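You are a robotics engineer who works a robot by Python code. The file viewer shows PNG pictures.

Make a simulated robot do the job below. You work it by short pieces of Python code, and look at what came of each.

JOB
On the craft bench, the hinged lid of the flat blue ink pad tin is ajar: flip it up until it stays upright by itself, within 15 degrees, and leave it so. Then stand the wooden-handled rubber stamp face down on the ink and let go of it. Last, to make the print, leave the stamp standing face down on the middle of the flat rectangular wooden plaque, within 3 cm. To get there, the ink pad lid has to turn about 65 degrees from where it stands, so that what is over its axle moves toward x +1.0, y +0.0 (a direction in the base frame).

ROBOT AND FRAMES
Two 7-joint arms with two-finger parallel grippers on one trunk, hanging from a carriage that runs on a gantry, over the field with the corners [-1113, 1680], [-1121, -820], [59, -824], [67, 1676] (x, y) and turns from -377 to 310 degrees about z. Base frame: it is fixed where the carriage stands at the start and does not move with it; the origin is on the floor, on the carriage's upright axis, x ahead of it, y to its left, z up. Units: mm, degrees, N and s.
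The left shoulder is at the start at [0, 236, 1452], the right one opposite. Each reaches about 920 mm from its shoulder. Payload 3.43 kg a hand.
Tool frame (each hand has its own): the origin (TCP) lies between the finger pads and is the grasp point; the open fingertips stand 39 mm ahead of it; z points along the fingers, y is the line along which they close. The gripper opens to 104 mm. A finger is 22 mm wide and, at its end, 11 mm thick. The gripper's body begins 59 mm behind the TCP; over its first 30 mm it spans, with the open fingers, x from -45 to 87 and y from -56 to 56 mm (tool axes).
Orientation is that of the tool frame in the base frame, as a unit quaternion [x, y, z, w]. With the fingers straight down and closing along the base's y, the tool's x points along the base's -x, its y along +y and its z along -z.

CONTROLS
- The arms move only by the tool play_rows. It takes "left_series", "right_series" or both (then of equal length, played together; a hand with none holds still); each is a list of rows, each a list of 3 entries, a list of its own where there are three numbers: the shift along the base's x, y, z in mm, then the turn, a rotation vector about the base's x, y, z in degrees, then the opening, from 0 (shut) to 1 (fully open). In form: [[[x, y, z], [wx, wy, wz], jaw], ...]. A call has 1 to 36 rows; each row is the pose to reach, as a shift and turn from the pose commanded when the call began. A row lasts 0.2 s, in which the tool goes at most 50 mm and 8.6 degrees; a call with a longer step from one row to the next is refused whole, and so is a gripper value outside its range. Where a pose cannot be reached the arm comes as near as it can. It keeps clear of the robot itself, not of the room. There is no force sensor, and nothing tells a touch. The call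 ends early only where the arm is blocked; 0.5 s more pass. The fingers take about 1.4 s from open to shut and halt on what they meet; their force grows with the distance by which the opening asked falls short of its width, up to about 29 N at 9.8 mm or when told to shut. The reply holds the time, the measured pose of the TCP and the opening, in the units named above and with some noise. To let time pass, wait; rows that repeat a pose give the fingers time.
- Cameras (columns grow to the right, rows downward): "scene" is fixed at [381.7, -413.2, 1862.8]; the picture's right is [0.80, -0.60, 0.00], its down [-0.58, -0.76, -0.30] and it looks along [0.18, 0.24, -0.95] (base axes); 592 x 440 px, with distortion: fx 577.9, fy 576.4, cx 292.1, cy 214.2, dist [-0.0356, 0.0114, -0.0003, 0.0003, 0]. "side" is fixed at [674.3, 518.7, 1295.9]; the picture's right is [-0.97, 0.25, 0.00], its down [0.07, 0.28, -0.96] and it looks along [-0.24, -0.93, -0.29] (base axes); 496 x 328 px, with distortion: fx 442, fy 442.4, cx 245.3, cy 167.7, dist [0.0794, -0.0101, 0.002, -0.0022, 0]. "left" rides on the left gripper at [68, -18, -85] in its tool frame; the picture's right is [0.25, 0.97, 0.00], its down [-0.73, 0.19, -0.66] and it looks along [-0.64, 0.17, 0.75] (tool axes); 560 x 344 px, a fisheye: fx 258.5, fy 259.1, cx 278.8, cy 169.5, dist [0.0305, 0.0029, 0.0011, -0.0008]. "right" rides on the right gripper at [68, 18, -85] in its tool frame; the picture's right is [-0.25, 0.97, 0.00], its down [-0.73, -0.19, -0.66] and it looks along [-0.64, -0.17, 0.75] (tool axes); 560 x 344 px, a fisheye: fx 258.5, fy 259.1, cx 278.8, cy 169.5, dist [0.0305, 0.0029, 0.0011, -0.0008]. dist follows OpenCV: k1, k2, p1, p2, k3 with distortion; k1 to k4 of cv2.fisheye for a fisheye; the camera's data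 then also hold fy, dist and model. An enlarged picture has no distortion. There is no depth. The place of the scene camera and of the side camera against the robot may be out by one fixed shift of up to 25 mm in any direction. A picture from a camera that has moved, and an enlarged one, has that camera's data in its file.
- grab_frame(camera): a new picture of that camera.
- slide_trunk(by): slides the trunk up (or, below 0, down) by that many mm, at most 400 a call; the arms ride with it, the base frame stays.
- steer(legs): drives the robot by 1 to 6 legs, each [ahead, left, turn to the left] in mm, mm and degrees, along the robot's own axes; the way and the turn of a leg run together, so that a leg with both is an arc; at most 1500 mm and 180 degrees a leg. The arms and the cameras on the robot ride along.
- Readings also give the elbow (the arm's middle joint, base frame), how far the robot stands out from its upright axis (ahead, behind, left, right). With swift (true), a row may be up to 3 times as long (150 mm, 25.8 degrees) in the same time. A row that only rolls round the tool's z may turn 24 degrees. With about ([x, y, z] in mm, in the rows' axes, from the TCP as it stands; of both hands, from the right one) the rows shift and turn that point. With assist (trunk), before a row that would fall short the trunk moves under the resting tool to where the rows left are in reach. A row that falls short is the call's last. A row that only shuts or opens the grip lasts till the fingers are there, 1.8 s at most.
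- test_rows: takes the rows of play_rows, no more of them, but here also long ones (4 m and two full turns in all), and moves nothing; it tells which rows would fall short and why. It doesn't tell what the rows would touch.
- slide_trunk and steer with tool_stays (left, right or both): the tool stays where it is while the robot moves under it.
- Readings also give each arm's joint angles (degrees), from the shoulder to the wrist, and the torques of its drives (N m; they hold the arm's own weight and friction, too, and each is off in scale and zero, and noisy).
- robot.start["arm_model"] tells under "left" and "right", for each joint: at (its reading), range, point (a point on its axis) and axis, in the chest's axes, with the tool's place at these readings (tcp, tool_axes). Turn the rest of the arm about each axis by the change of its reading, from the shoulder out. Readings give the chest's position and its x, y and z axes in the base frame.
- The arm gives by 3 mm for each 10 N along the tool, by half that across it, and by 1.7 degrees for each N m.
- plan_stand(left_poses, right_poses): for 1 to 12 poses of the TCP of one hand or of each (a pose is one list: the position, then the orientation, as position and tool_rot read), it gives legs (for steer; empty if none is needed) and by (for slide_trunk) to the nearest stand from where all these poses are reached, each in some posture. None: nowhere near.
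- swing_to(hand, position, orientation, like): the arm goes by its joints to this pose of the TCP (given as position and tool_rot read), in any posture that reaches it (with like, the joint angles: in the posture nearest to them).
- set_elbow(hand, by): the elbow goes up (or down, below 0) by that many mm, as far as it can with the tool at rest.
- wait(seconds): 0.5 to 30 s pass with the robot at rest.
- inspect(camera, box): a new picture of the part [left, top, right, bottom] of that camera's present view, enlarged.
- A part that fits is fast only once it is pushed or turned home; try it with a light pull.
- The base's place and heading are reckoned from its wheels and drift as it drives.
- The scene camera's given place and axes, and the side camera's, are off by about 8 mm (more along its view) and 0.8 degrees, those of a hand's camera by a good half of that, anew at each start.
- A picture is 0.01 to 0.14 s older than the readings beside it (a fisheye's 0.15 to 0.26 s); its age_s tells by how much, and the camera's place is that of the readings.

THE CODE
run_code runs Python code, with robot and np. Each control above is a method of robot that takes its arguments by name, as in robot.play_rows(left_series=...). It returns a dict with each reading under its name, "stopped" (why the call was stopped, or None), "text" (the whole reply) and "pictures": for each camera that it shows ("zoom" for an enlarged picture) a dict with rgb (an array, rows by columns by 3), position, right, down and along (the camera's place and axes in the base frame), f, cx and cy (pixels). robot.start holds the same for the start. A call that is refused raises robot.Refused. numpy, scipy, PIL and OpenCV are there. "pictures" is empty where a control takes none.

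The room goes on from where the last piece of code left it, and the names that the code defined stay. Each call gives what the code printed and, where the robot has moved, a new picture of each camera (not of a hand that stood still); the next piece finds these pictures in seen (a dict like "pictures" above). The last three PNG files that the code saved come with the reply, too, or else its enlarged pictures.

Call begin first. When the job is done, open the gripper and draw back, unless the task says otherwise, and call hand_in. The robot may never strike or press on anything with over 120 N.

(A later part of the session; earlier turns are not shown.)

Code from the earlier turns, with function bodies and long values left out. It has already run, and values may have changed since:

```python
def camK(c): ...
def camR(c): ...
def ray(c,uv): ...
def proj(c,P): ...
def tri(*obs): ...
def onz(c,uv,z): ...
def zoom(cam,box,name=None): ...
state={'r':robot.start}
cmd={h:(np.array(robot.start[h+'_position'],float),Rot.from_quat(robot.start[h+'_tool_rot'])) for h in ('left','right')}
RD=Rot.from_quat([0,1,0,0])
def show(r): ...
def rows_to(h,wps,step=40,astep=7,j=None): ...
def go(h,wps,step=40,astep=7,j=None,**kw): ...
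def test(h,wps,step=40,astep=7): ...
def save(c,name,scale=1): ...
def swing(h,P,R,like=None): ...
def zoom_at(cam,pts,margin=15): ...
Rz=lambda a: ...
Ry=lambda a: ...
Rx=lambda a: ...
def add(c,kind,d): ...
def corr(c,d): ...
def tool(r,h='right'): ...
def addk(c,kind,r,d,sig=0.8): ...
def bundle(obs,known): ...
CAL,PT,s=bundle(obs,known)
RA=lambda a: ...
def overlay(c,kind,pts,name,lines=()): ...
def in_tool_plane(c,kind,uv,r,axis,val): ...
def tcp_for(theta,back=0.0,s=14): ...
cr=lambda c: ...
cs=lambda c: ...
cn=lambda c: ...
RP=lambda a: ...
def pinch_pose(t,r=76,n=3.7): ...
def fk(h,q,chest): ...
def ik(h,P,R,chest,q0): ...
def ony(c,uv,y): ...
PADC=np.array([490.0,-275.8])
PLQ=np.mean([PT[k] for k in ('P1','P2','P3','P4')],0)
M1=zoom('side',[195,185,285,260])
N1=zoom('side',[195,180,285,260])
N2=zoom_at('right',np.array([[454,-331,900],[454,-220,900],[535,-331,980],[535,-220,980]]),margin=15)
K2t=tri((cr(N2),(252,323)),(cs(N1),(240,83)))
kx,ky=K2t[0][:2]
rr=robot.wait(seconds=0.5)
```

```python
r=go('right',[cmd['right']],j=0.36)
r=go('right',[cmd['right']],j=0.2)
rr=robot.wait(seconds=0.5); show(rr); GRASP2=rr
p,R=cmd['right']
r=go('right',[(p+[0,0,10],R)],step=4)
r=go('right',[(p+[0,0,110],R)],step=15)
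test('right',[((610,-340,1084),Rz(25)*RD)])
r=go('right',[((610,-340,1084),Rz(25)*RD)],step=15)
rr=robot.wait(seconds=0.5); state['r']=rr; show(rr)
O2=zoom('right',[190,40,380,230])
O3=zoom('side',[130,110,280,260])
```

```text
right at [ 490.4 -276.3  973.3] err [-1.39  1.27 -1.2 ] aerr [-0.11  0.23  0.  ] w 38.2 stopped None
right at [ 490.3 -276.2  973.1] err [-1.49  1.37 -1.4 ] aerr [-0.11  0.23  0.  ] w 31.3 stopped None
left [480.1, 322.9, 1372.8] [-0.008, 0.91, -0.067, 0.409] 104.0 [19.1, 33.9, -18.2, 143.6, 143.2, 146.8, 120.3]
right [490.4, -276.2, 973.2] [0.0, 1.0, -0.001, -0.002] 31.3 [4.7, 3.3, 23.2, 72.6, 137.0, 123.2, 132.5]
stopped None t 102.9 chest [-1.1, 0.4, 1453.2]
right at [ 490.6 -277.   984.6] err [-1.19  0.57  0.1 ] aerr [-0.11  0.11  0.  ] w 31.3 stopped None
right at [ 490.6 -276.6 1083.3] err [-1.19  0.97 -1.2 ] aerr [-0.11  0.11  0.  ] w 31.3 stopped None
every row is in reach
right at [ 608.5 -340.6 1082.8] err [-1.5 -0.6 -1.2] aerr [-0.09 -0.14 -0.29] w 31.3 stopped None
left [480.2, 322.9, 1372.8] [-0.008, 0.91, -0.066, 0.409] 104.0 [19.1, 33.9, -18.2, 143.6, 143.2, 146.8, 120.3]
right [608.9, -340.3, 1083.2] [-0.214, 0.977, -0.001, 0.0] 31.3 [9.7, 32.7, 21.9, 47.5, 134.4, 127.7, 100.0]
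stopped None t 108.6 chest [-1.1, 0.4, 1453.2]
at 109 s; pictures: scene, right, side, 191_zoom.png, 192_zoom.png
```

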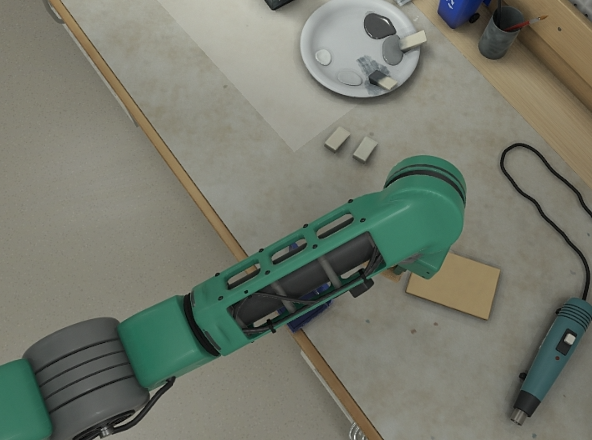

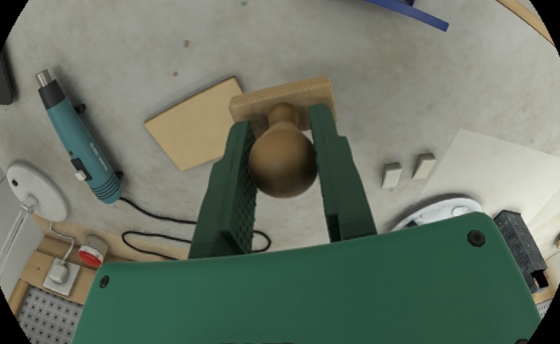

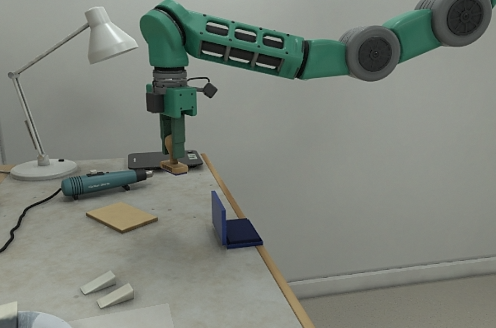

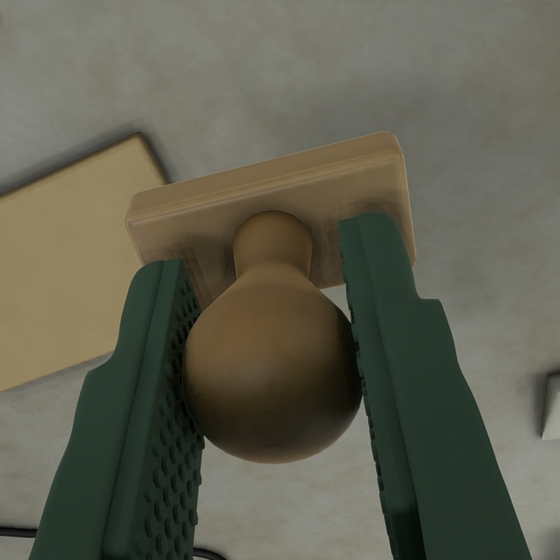

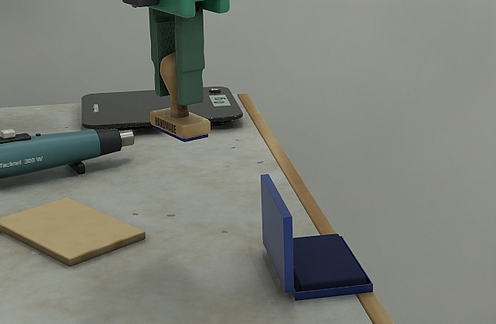

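```python
r=robot.steer(legs=[[50,-100,0],[0,0,20]],tool_stays='right'); show(r); print(r['robot x, y, heading'])
r=robot.slide_trunk(by=-60,tool_stays='right'); show(r); state['r']=r
cmd['right']=tool(r,'right'); cmd['left']=tool(r,'left')
dv=(PT['P2']-PT['P1']+PT['P3']-PT['P4']); pa=np.degrees(np.arctan2(dv[1],dv[0])); print(pa)
RQ=Rz(pa+90)*RD
test('right',[((*PLQ[:2],1060),RQ),((*PLQ[:2],968),RQ)])
```

```text
left [388.2, 367.1, 1372.2] [-0.168, 0.894, 0.006, 0.415] 104.0 [19.2, 33.5, -17.8, 143.4, 143.4, 146.6, 120.4]
right [609.3, -338.4, 1083.4] [-0.218, 0.976, 0.001, 0.0] 31.3 [22.2, -4.8, 43.1, 73.9, 120.8, 146.8, 93.7]
stopped None t 114.4 chest [48.4, -100.7, 1455.1]
[53.5, -98.6, 20.4]
left [388.0, 367.4, 1312.1] [-0.168, 0.894, 0.007, 0.415] 104.0 [19.1, 32.6, -16.8, 143.0, 143.9, 145.7, 120.9]
right [609.3, -338.9, 1083.5] [-0.218, 0.976, 0.0, 0.0] 31.3 [22.2, -7.2, 56.5, 67.8, 109.5, 160.0, 82.3]
stopped None t 116.0 chest [49.3, -99.7, 1397.0]
-56.588033348968644
every row is in reach
at 116 s; pictures: scene, left, side
```

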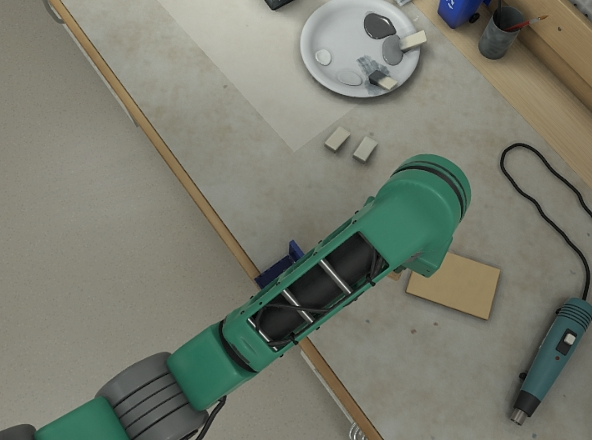

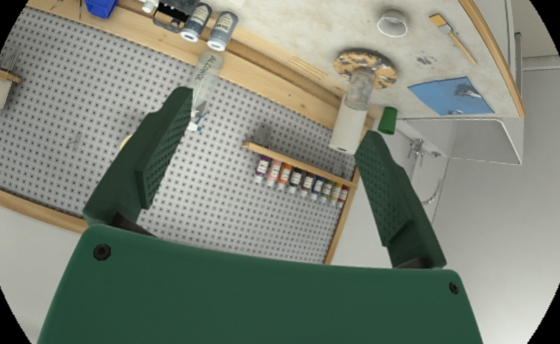

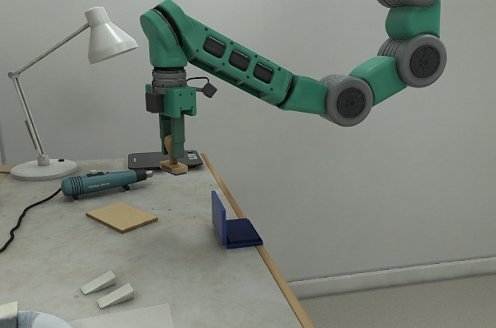

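```python
r=go('right',[((PLQ[0]+1.5,PLQ[1],1060),RQ),((PLQ[0]+1.5,PLQ[1],990),RQ)],step=12)
rr=robot.wait(seconds=0.6); state['r']=rr; show(rr); print(rr['right_elbow'],rr['right_joint torques'])
PLC=np.array([PT[k] for k in ('P1','P2','P3','P4')])
Q1=zoom('side',[78,165,168,240])
Q2=zoom('right',[160,10,400,230])
print(proj(cr(Q2),PLC)); print(proj(cs(Q1),PLC))
```

```text
right at [ 719.5 -419.5  991.6] err [-0.63  1.31  1.6 ] aerr [-0.15 -0.29 -0.31] w 31.3 stopped None
left [388.0, 367.2, 1311.8] [-0.168, 0.895, 0.005, 0.414] 104.0 [19.1, 33.0, -16.6, 142.8, 143.2, 146.8, 120.3]
right [719.4, -419.5, 991.8] [-0.285, 0.959, -0.002, 0.002] 31.3 [29.6, 25.4, 25.5, 49.2, 136.4, 124.4, 93.9]
stopped None t 120.8 chest [48.8, -100.7, 1395.2]
[345.7, -359.6, 1177.4] [0.96, 17.43, 19.12, 10.59, 0.21, 0.05, -0.05]
[[475.31 303.06]
 [158.86 373.89]
 [ 49.54 172.02]
 [481.12  37.22]]
[[241.76 283.59]
 [ 92.51 202.  ]
 [239.21 158.26]
 [396.22 226.61]]
at 121 s; pictures: scene, right, side, 200_zoom.png, 201_zoom.png
```

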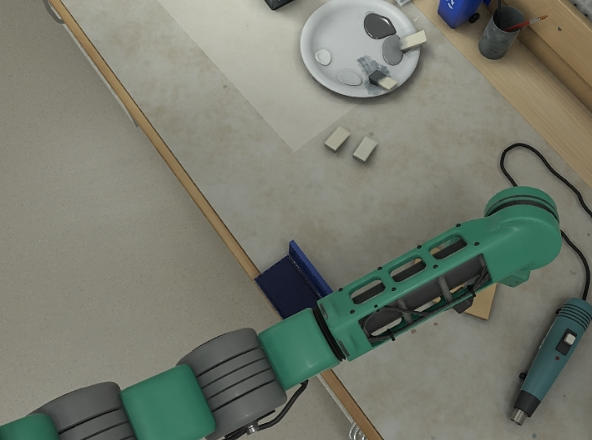

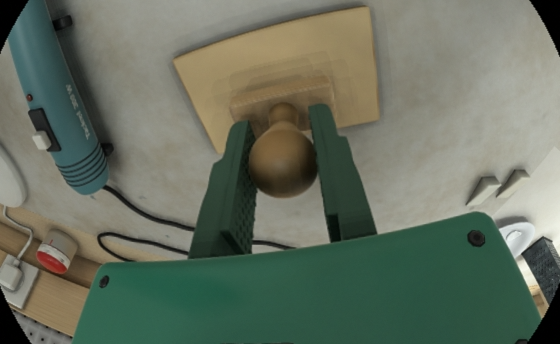

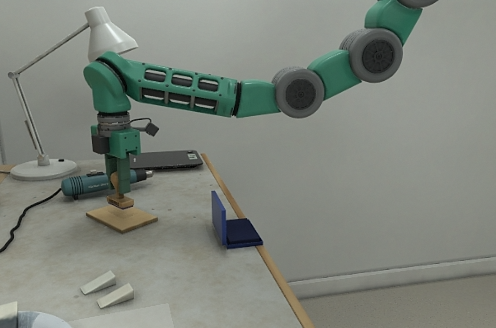

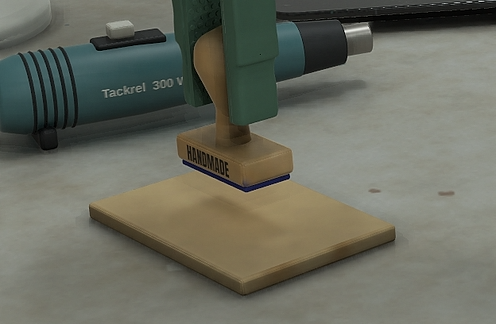

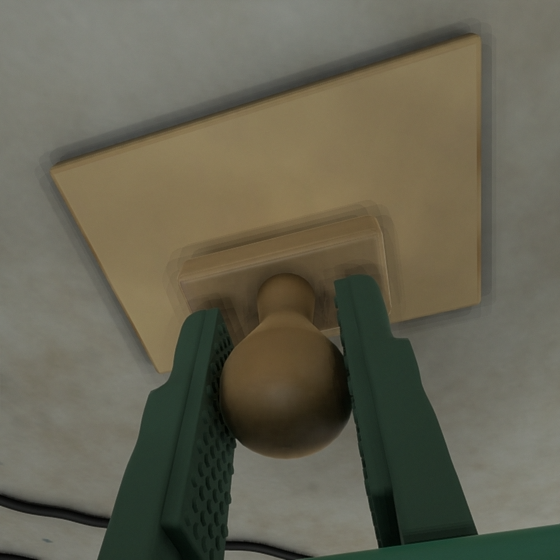

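```python
XY=(PLQ[0]+1.0,PLQ[1]-0.5)
r=go('right',[((*XY,975),RQ)],step=4)
z=975
for i in range(8):
    z-=1.5
    r=go('right',[((*XY,z),RQ)],step=2)
    rr=robot.wait(seconds=0.5); print(z,rr['right_position'],rr['right_joint torques'])
    if rr['right_position'][2]-z>3.0 : break
state['r']=rr
Q3=zoom('side',[78,165,168,240])
Q4=zoom('right',[190,40,380,230])
```

```text
right at [ 718.3 -420.2  975.4] err [-1.33  1.11  0.4 ] aerr [-0.08 -0.14 -0.31] w 31.3 stopped None
right at [ 718.6 -420.1  973.4] err [-1.03  1.21 -0.1 ] aerr [-0.15 -0.29 -0.31] w 31.3 stopped None
973.5 [718.7, -420.1, 973.6] [0.11, 17.48, 19.09, 10.67, 0.24, 0.14, -0.14]
right at [ 718.6 -420.2  972.5] err [-1.03  1.11  0.5 ] aerr [-0.19 -0.18 -0.31] w 31.3 stopped None
972.0 [718.7, -420.2, 972.6] [0.51, 16.98, 18.98, 11.03, 0.21, 0.09, -0.1]
right at [ 718.4 -420.8  969.9] err [-1.23  0.51 -0.6 ] aerr [-0.19 -0.18 -0.28] w 31.3 stopped None
970.5 [718.4, -420.8, 970.0] [0.29, 17.02, 19.51, 11.23, 0.2, 0.09, -0.14]
right at [ 718.5 -422.2  969.5] err [-1.13 -0.89  0.5 ] aerr [-0.04 -0.25 -0.28] w 31.3 stopped None
969.0 [718.1, -421.8, 969.1] [0.38, 17.84, 19.16, 10.79, 0.23, 0.16, -0.08]
right at [ 719.6 -420.   968.6] err [-0.03  1.31  1.1 ] aerr [-0.19 -0.18 -0.31] w 31.3 stopped None
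967.5 [719.7, -419.9, 968.6] [0.53, 17.18, 18.64, 10.76, 0.27, -0.04, -0.09]
right at [ 719.7 -419.9  968.5] err [0.07 1.41 2.5 ] aerr [-0.19 -0.18 -0.31] w 31.3 stopped None
966.0 [719.9, -419.9, 968.4] [0.65, 16.39, 17.38, 9.29, 0.19, -0.32, -0.07]
right at [ 719.1 -420.9  967.7] err [-0.53  0.41  3.2 ] aerr [-0.3  -0.21 -0.28] w 31.3 stopped None
964.5 [719.4, -421.0, 967.7] [0.76, 14.51, 16.44, 8.24, 0.28, -0.45, -0.04]
at 129 s; pictures: scene, right, side, 218_zoom.png, 219_zoom.png
```

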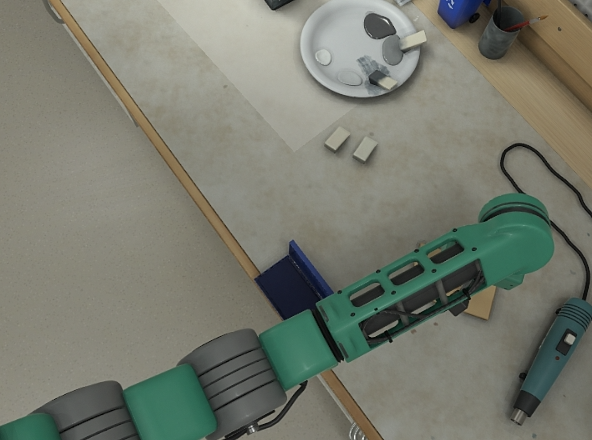

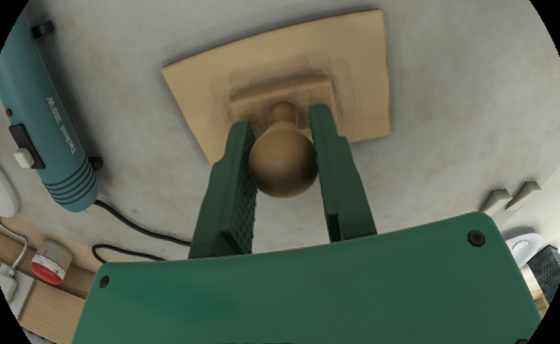

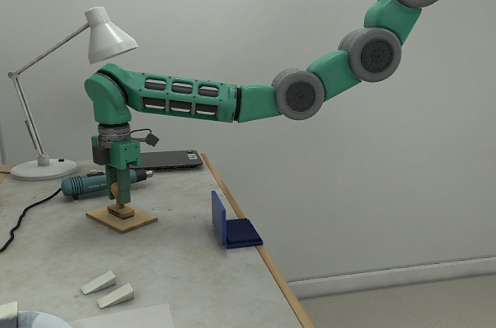

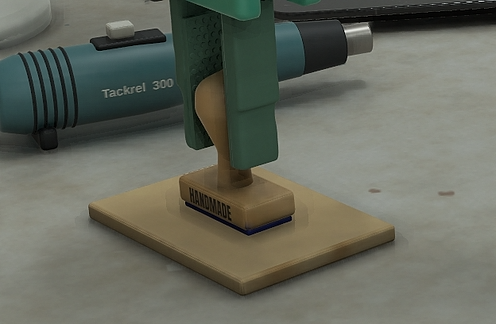

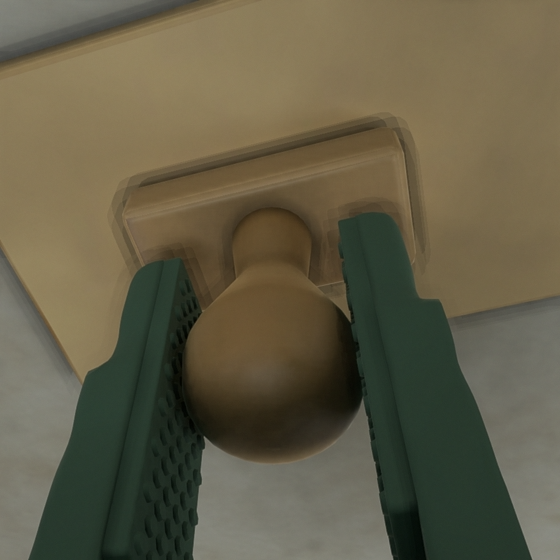

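```python
r=go('right',[((*XY,967.5),RQ)],step=2)
r=go('right',[cmd['right']],j=0.65)
robot.wait(seconds=0.5)
r=go('right',[((*XY,1070),RQ)],step=12)
r=go('right',[cmd['right']],j=1.0)
rr=robot.wait(seconds=0.7); state['r']=rr
U0=zoom_at('right',np.vstack([PLC,PLQ+[0,0,80]]),margin=15)
r=go('right',[((660,-480,1130),RQ),((590,-560,1140),RQ)],step=20)
rr=robot.wait(seconds=3); state['r']=rr; show(rr)
U1=zoom('side',[75,160,275,260])
U2=zoom('scene',[245,215,515,345])
```

```text
right at [ 719.  -420.6  967.9] err [-0.63  0.71  0.4 ] aerr [-0.15 -0.29 -0.28] w 31.3 stopped None
right at [ 720.5 -419.4  965.8] err [ 0.87  1.91 -1.7 ] aerr [ 0.19  0.18 -0.17] w 68.1 stopped None
right at [ 720.5 -420.5 1071.6] err [0.87 0.81 1.6 ] aerr [ 0.08  0.14 -0.17] w 68.1 stopped None
right at [ 720.6 -420.5 1071.6] err [0.97 0.81 1.6 ] aerr [ 0.08  0.14 -0.17] w 103.9 stopped None
right at [ 591.6 -558.4 1140.1] err [1.6 1.6 0.1] aerr [ 0.11  0.03 -0.17] w 103.9 stopped None
left [388.0, 367.2, 1311.8] [-0.168, 0.894, 0.006, 0.415] 104.0 [19.1, 32.4, -15.7, 142.4, 143.4, 146.5, 120.5]
right [591.3, -558.5, 1140.5] [-0.286, 0.958, 0.001, -0.001] 103.9 [47.4, -2.2, 78.3, 38.6, 115.4, 153.3, 55.0]
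stopped None t 141.1 chest [49.1, -100.8, 1395.9]
at 141 s; pictures: scene, right, side, 228_zoom.png, 231_zoom.png, 232_zoom.png
```

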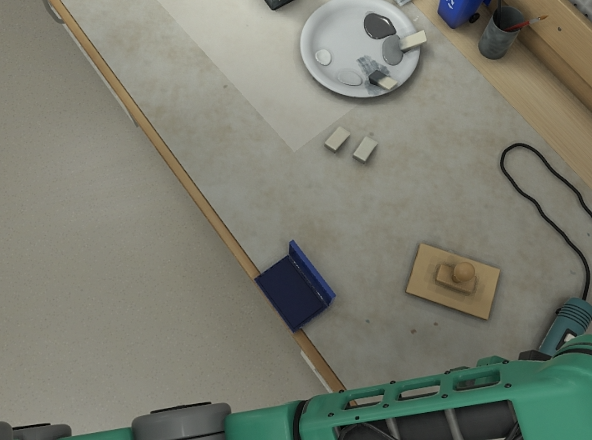

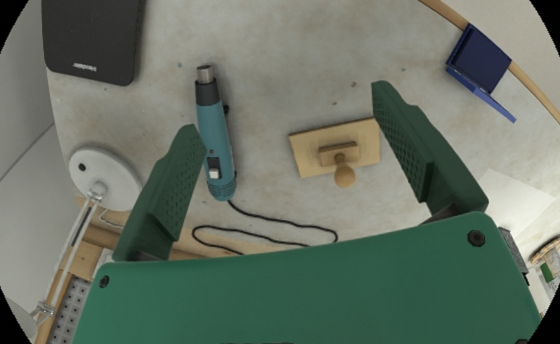

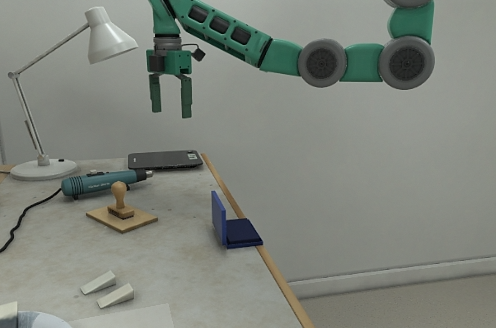

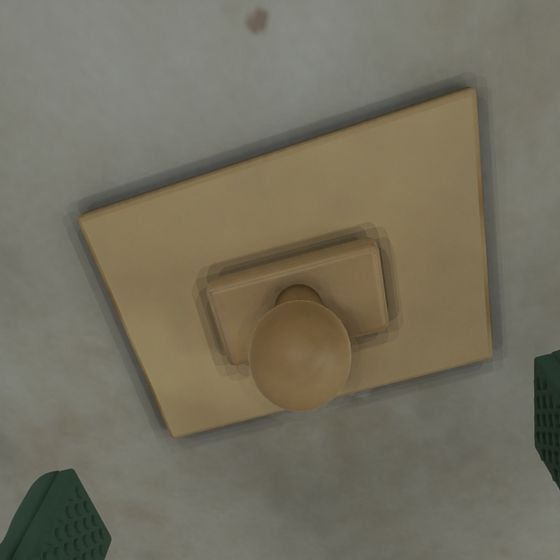

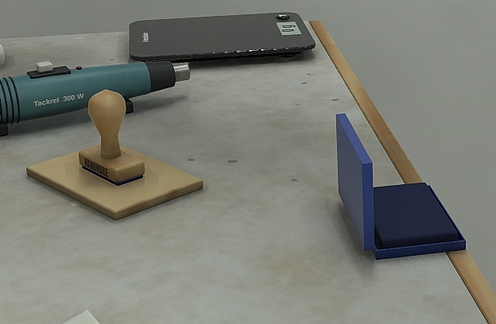

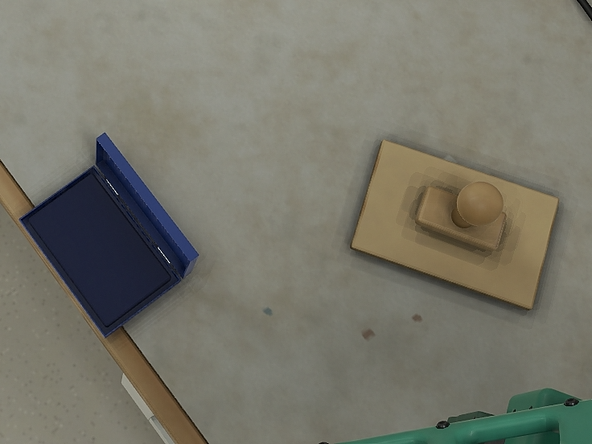

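```python
kn=tri((cn(U2),(479,203)),(cs(U1),(107,108)),(cr(U0),(300,355))); print('knob',kn)
pc=np.mean([onz(cr(U0),uv,907) for uv in [(80,217),(475,89),(493,358),(173,437)]],0)
sc=np.mean([onz(cr(U0),uv,923) for uv in [(206,288),(379,243),(389,331),(230,364)]],0)
print('plaque',pc,'stamp',sc,'offset',np.linalg.norm((pc-sc)[:2]),np.linalg.norm((PLQ-kn[0])[:2]))
top=tri((cn(U2),(104,133)),(cs(U1),(362,164)))[0]; bot=ony(cs(U1),(364,249),top[1]); d=top-bot
print(top,bot,'lid angle',np.degrees(np.arctan2(d[2],-d[0])))
print('tin front corner',tri((cn(U2),(19,219)),(cs(U1),(466,240)))[0]-PT['BFp'])
```

```text
knob (array([ 719.22, -420.98,  969.66]), array([0.74, 1.05, 0.94]))
plaque [ 718.21 -421.48  907.  ] stamp [ 719.2  -421.18  923.  ] offset 1.0349315215868355 0.6123661841293645
[ 534.79 -220.75  978.05] [ 534.36 -220.75  908.86] lid angle 90.35355596763317
tin front corner [ 5.88 -0.14  0.66]
at 141 s; pictures: none, as the robot has not moved
```

Request:
hand_in()

```text
Handed in.
```

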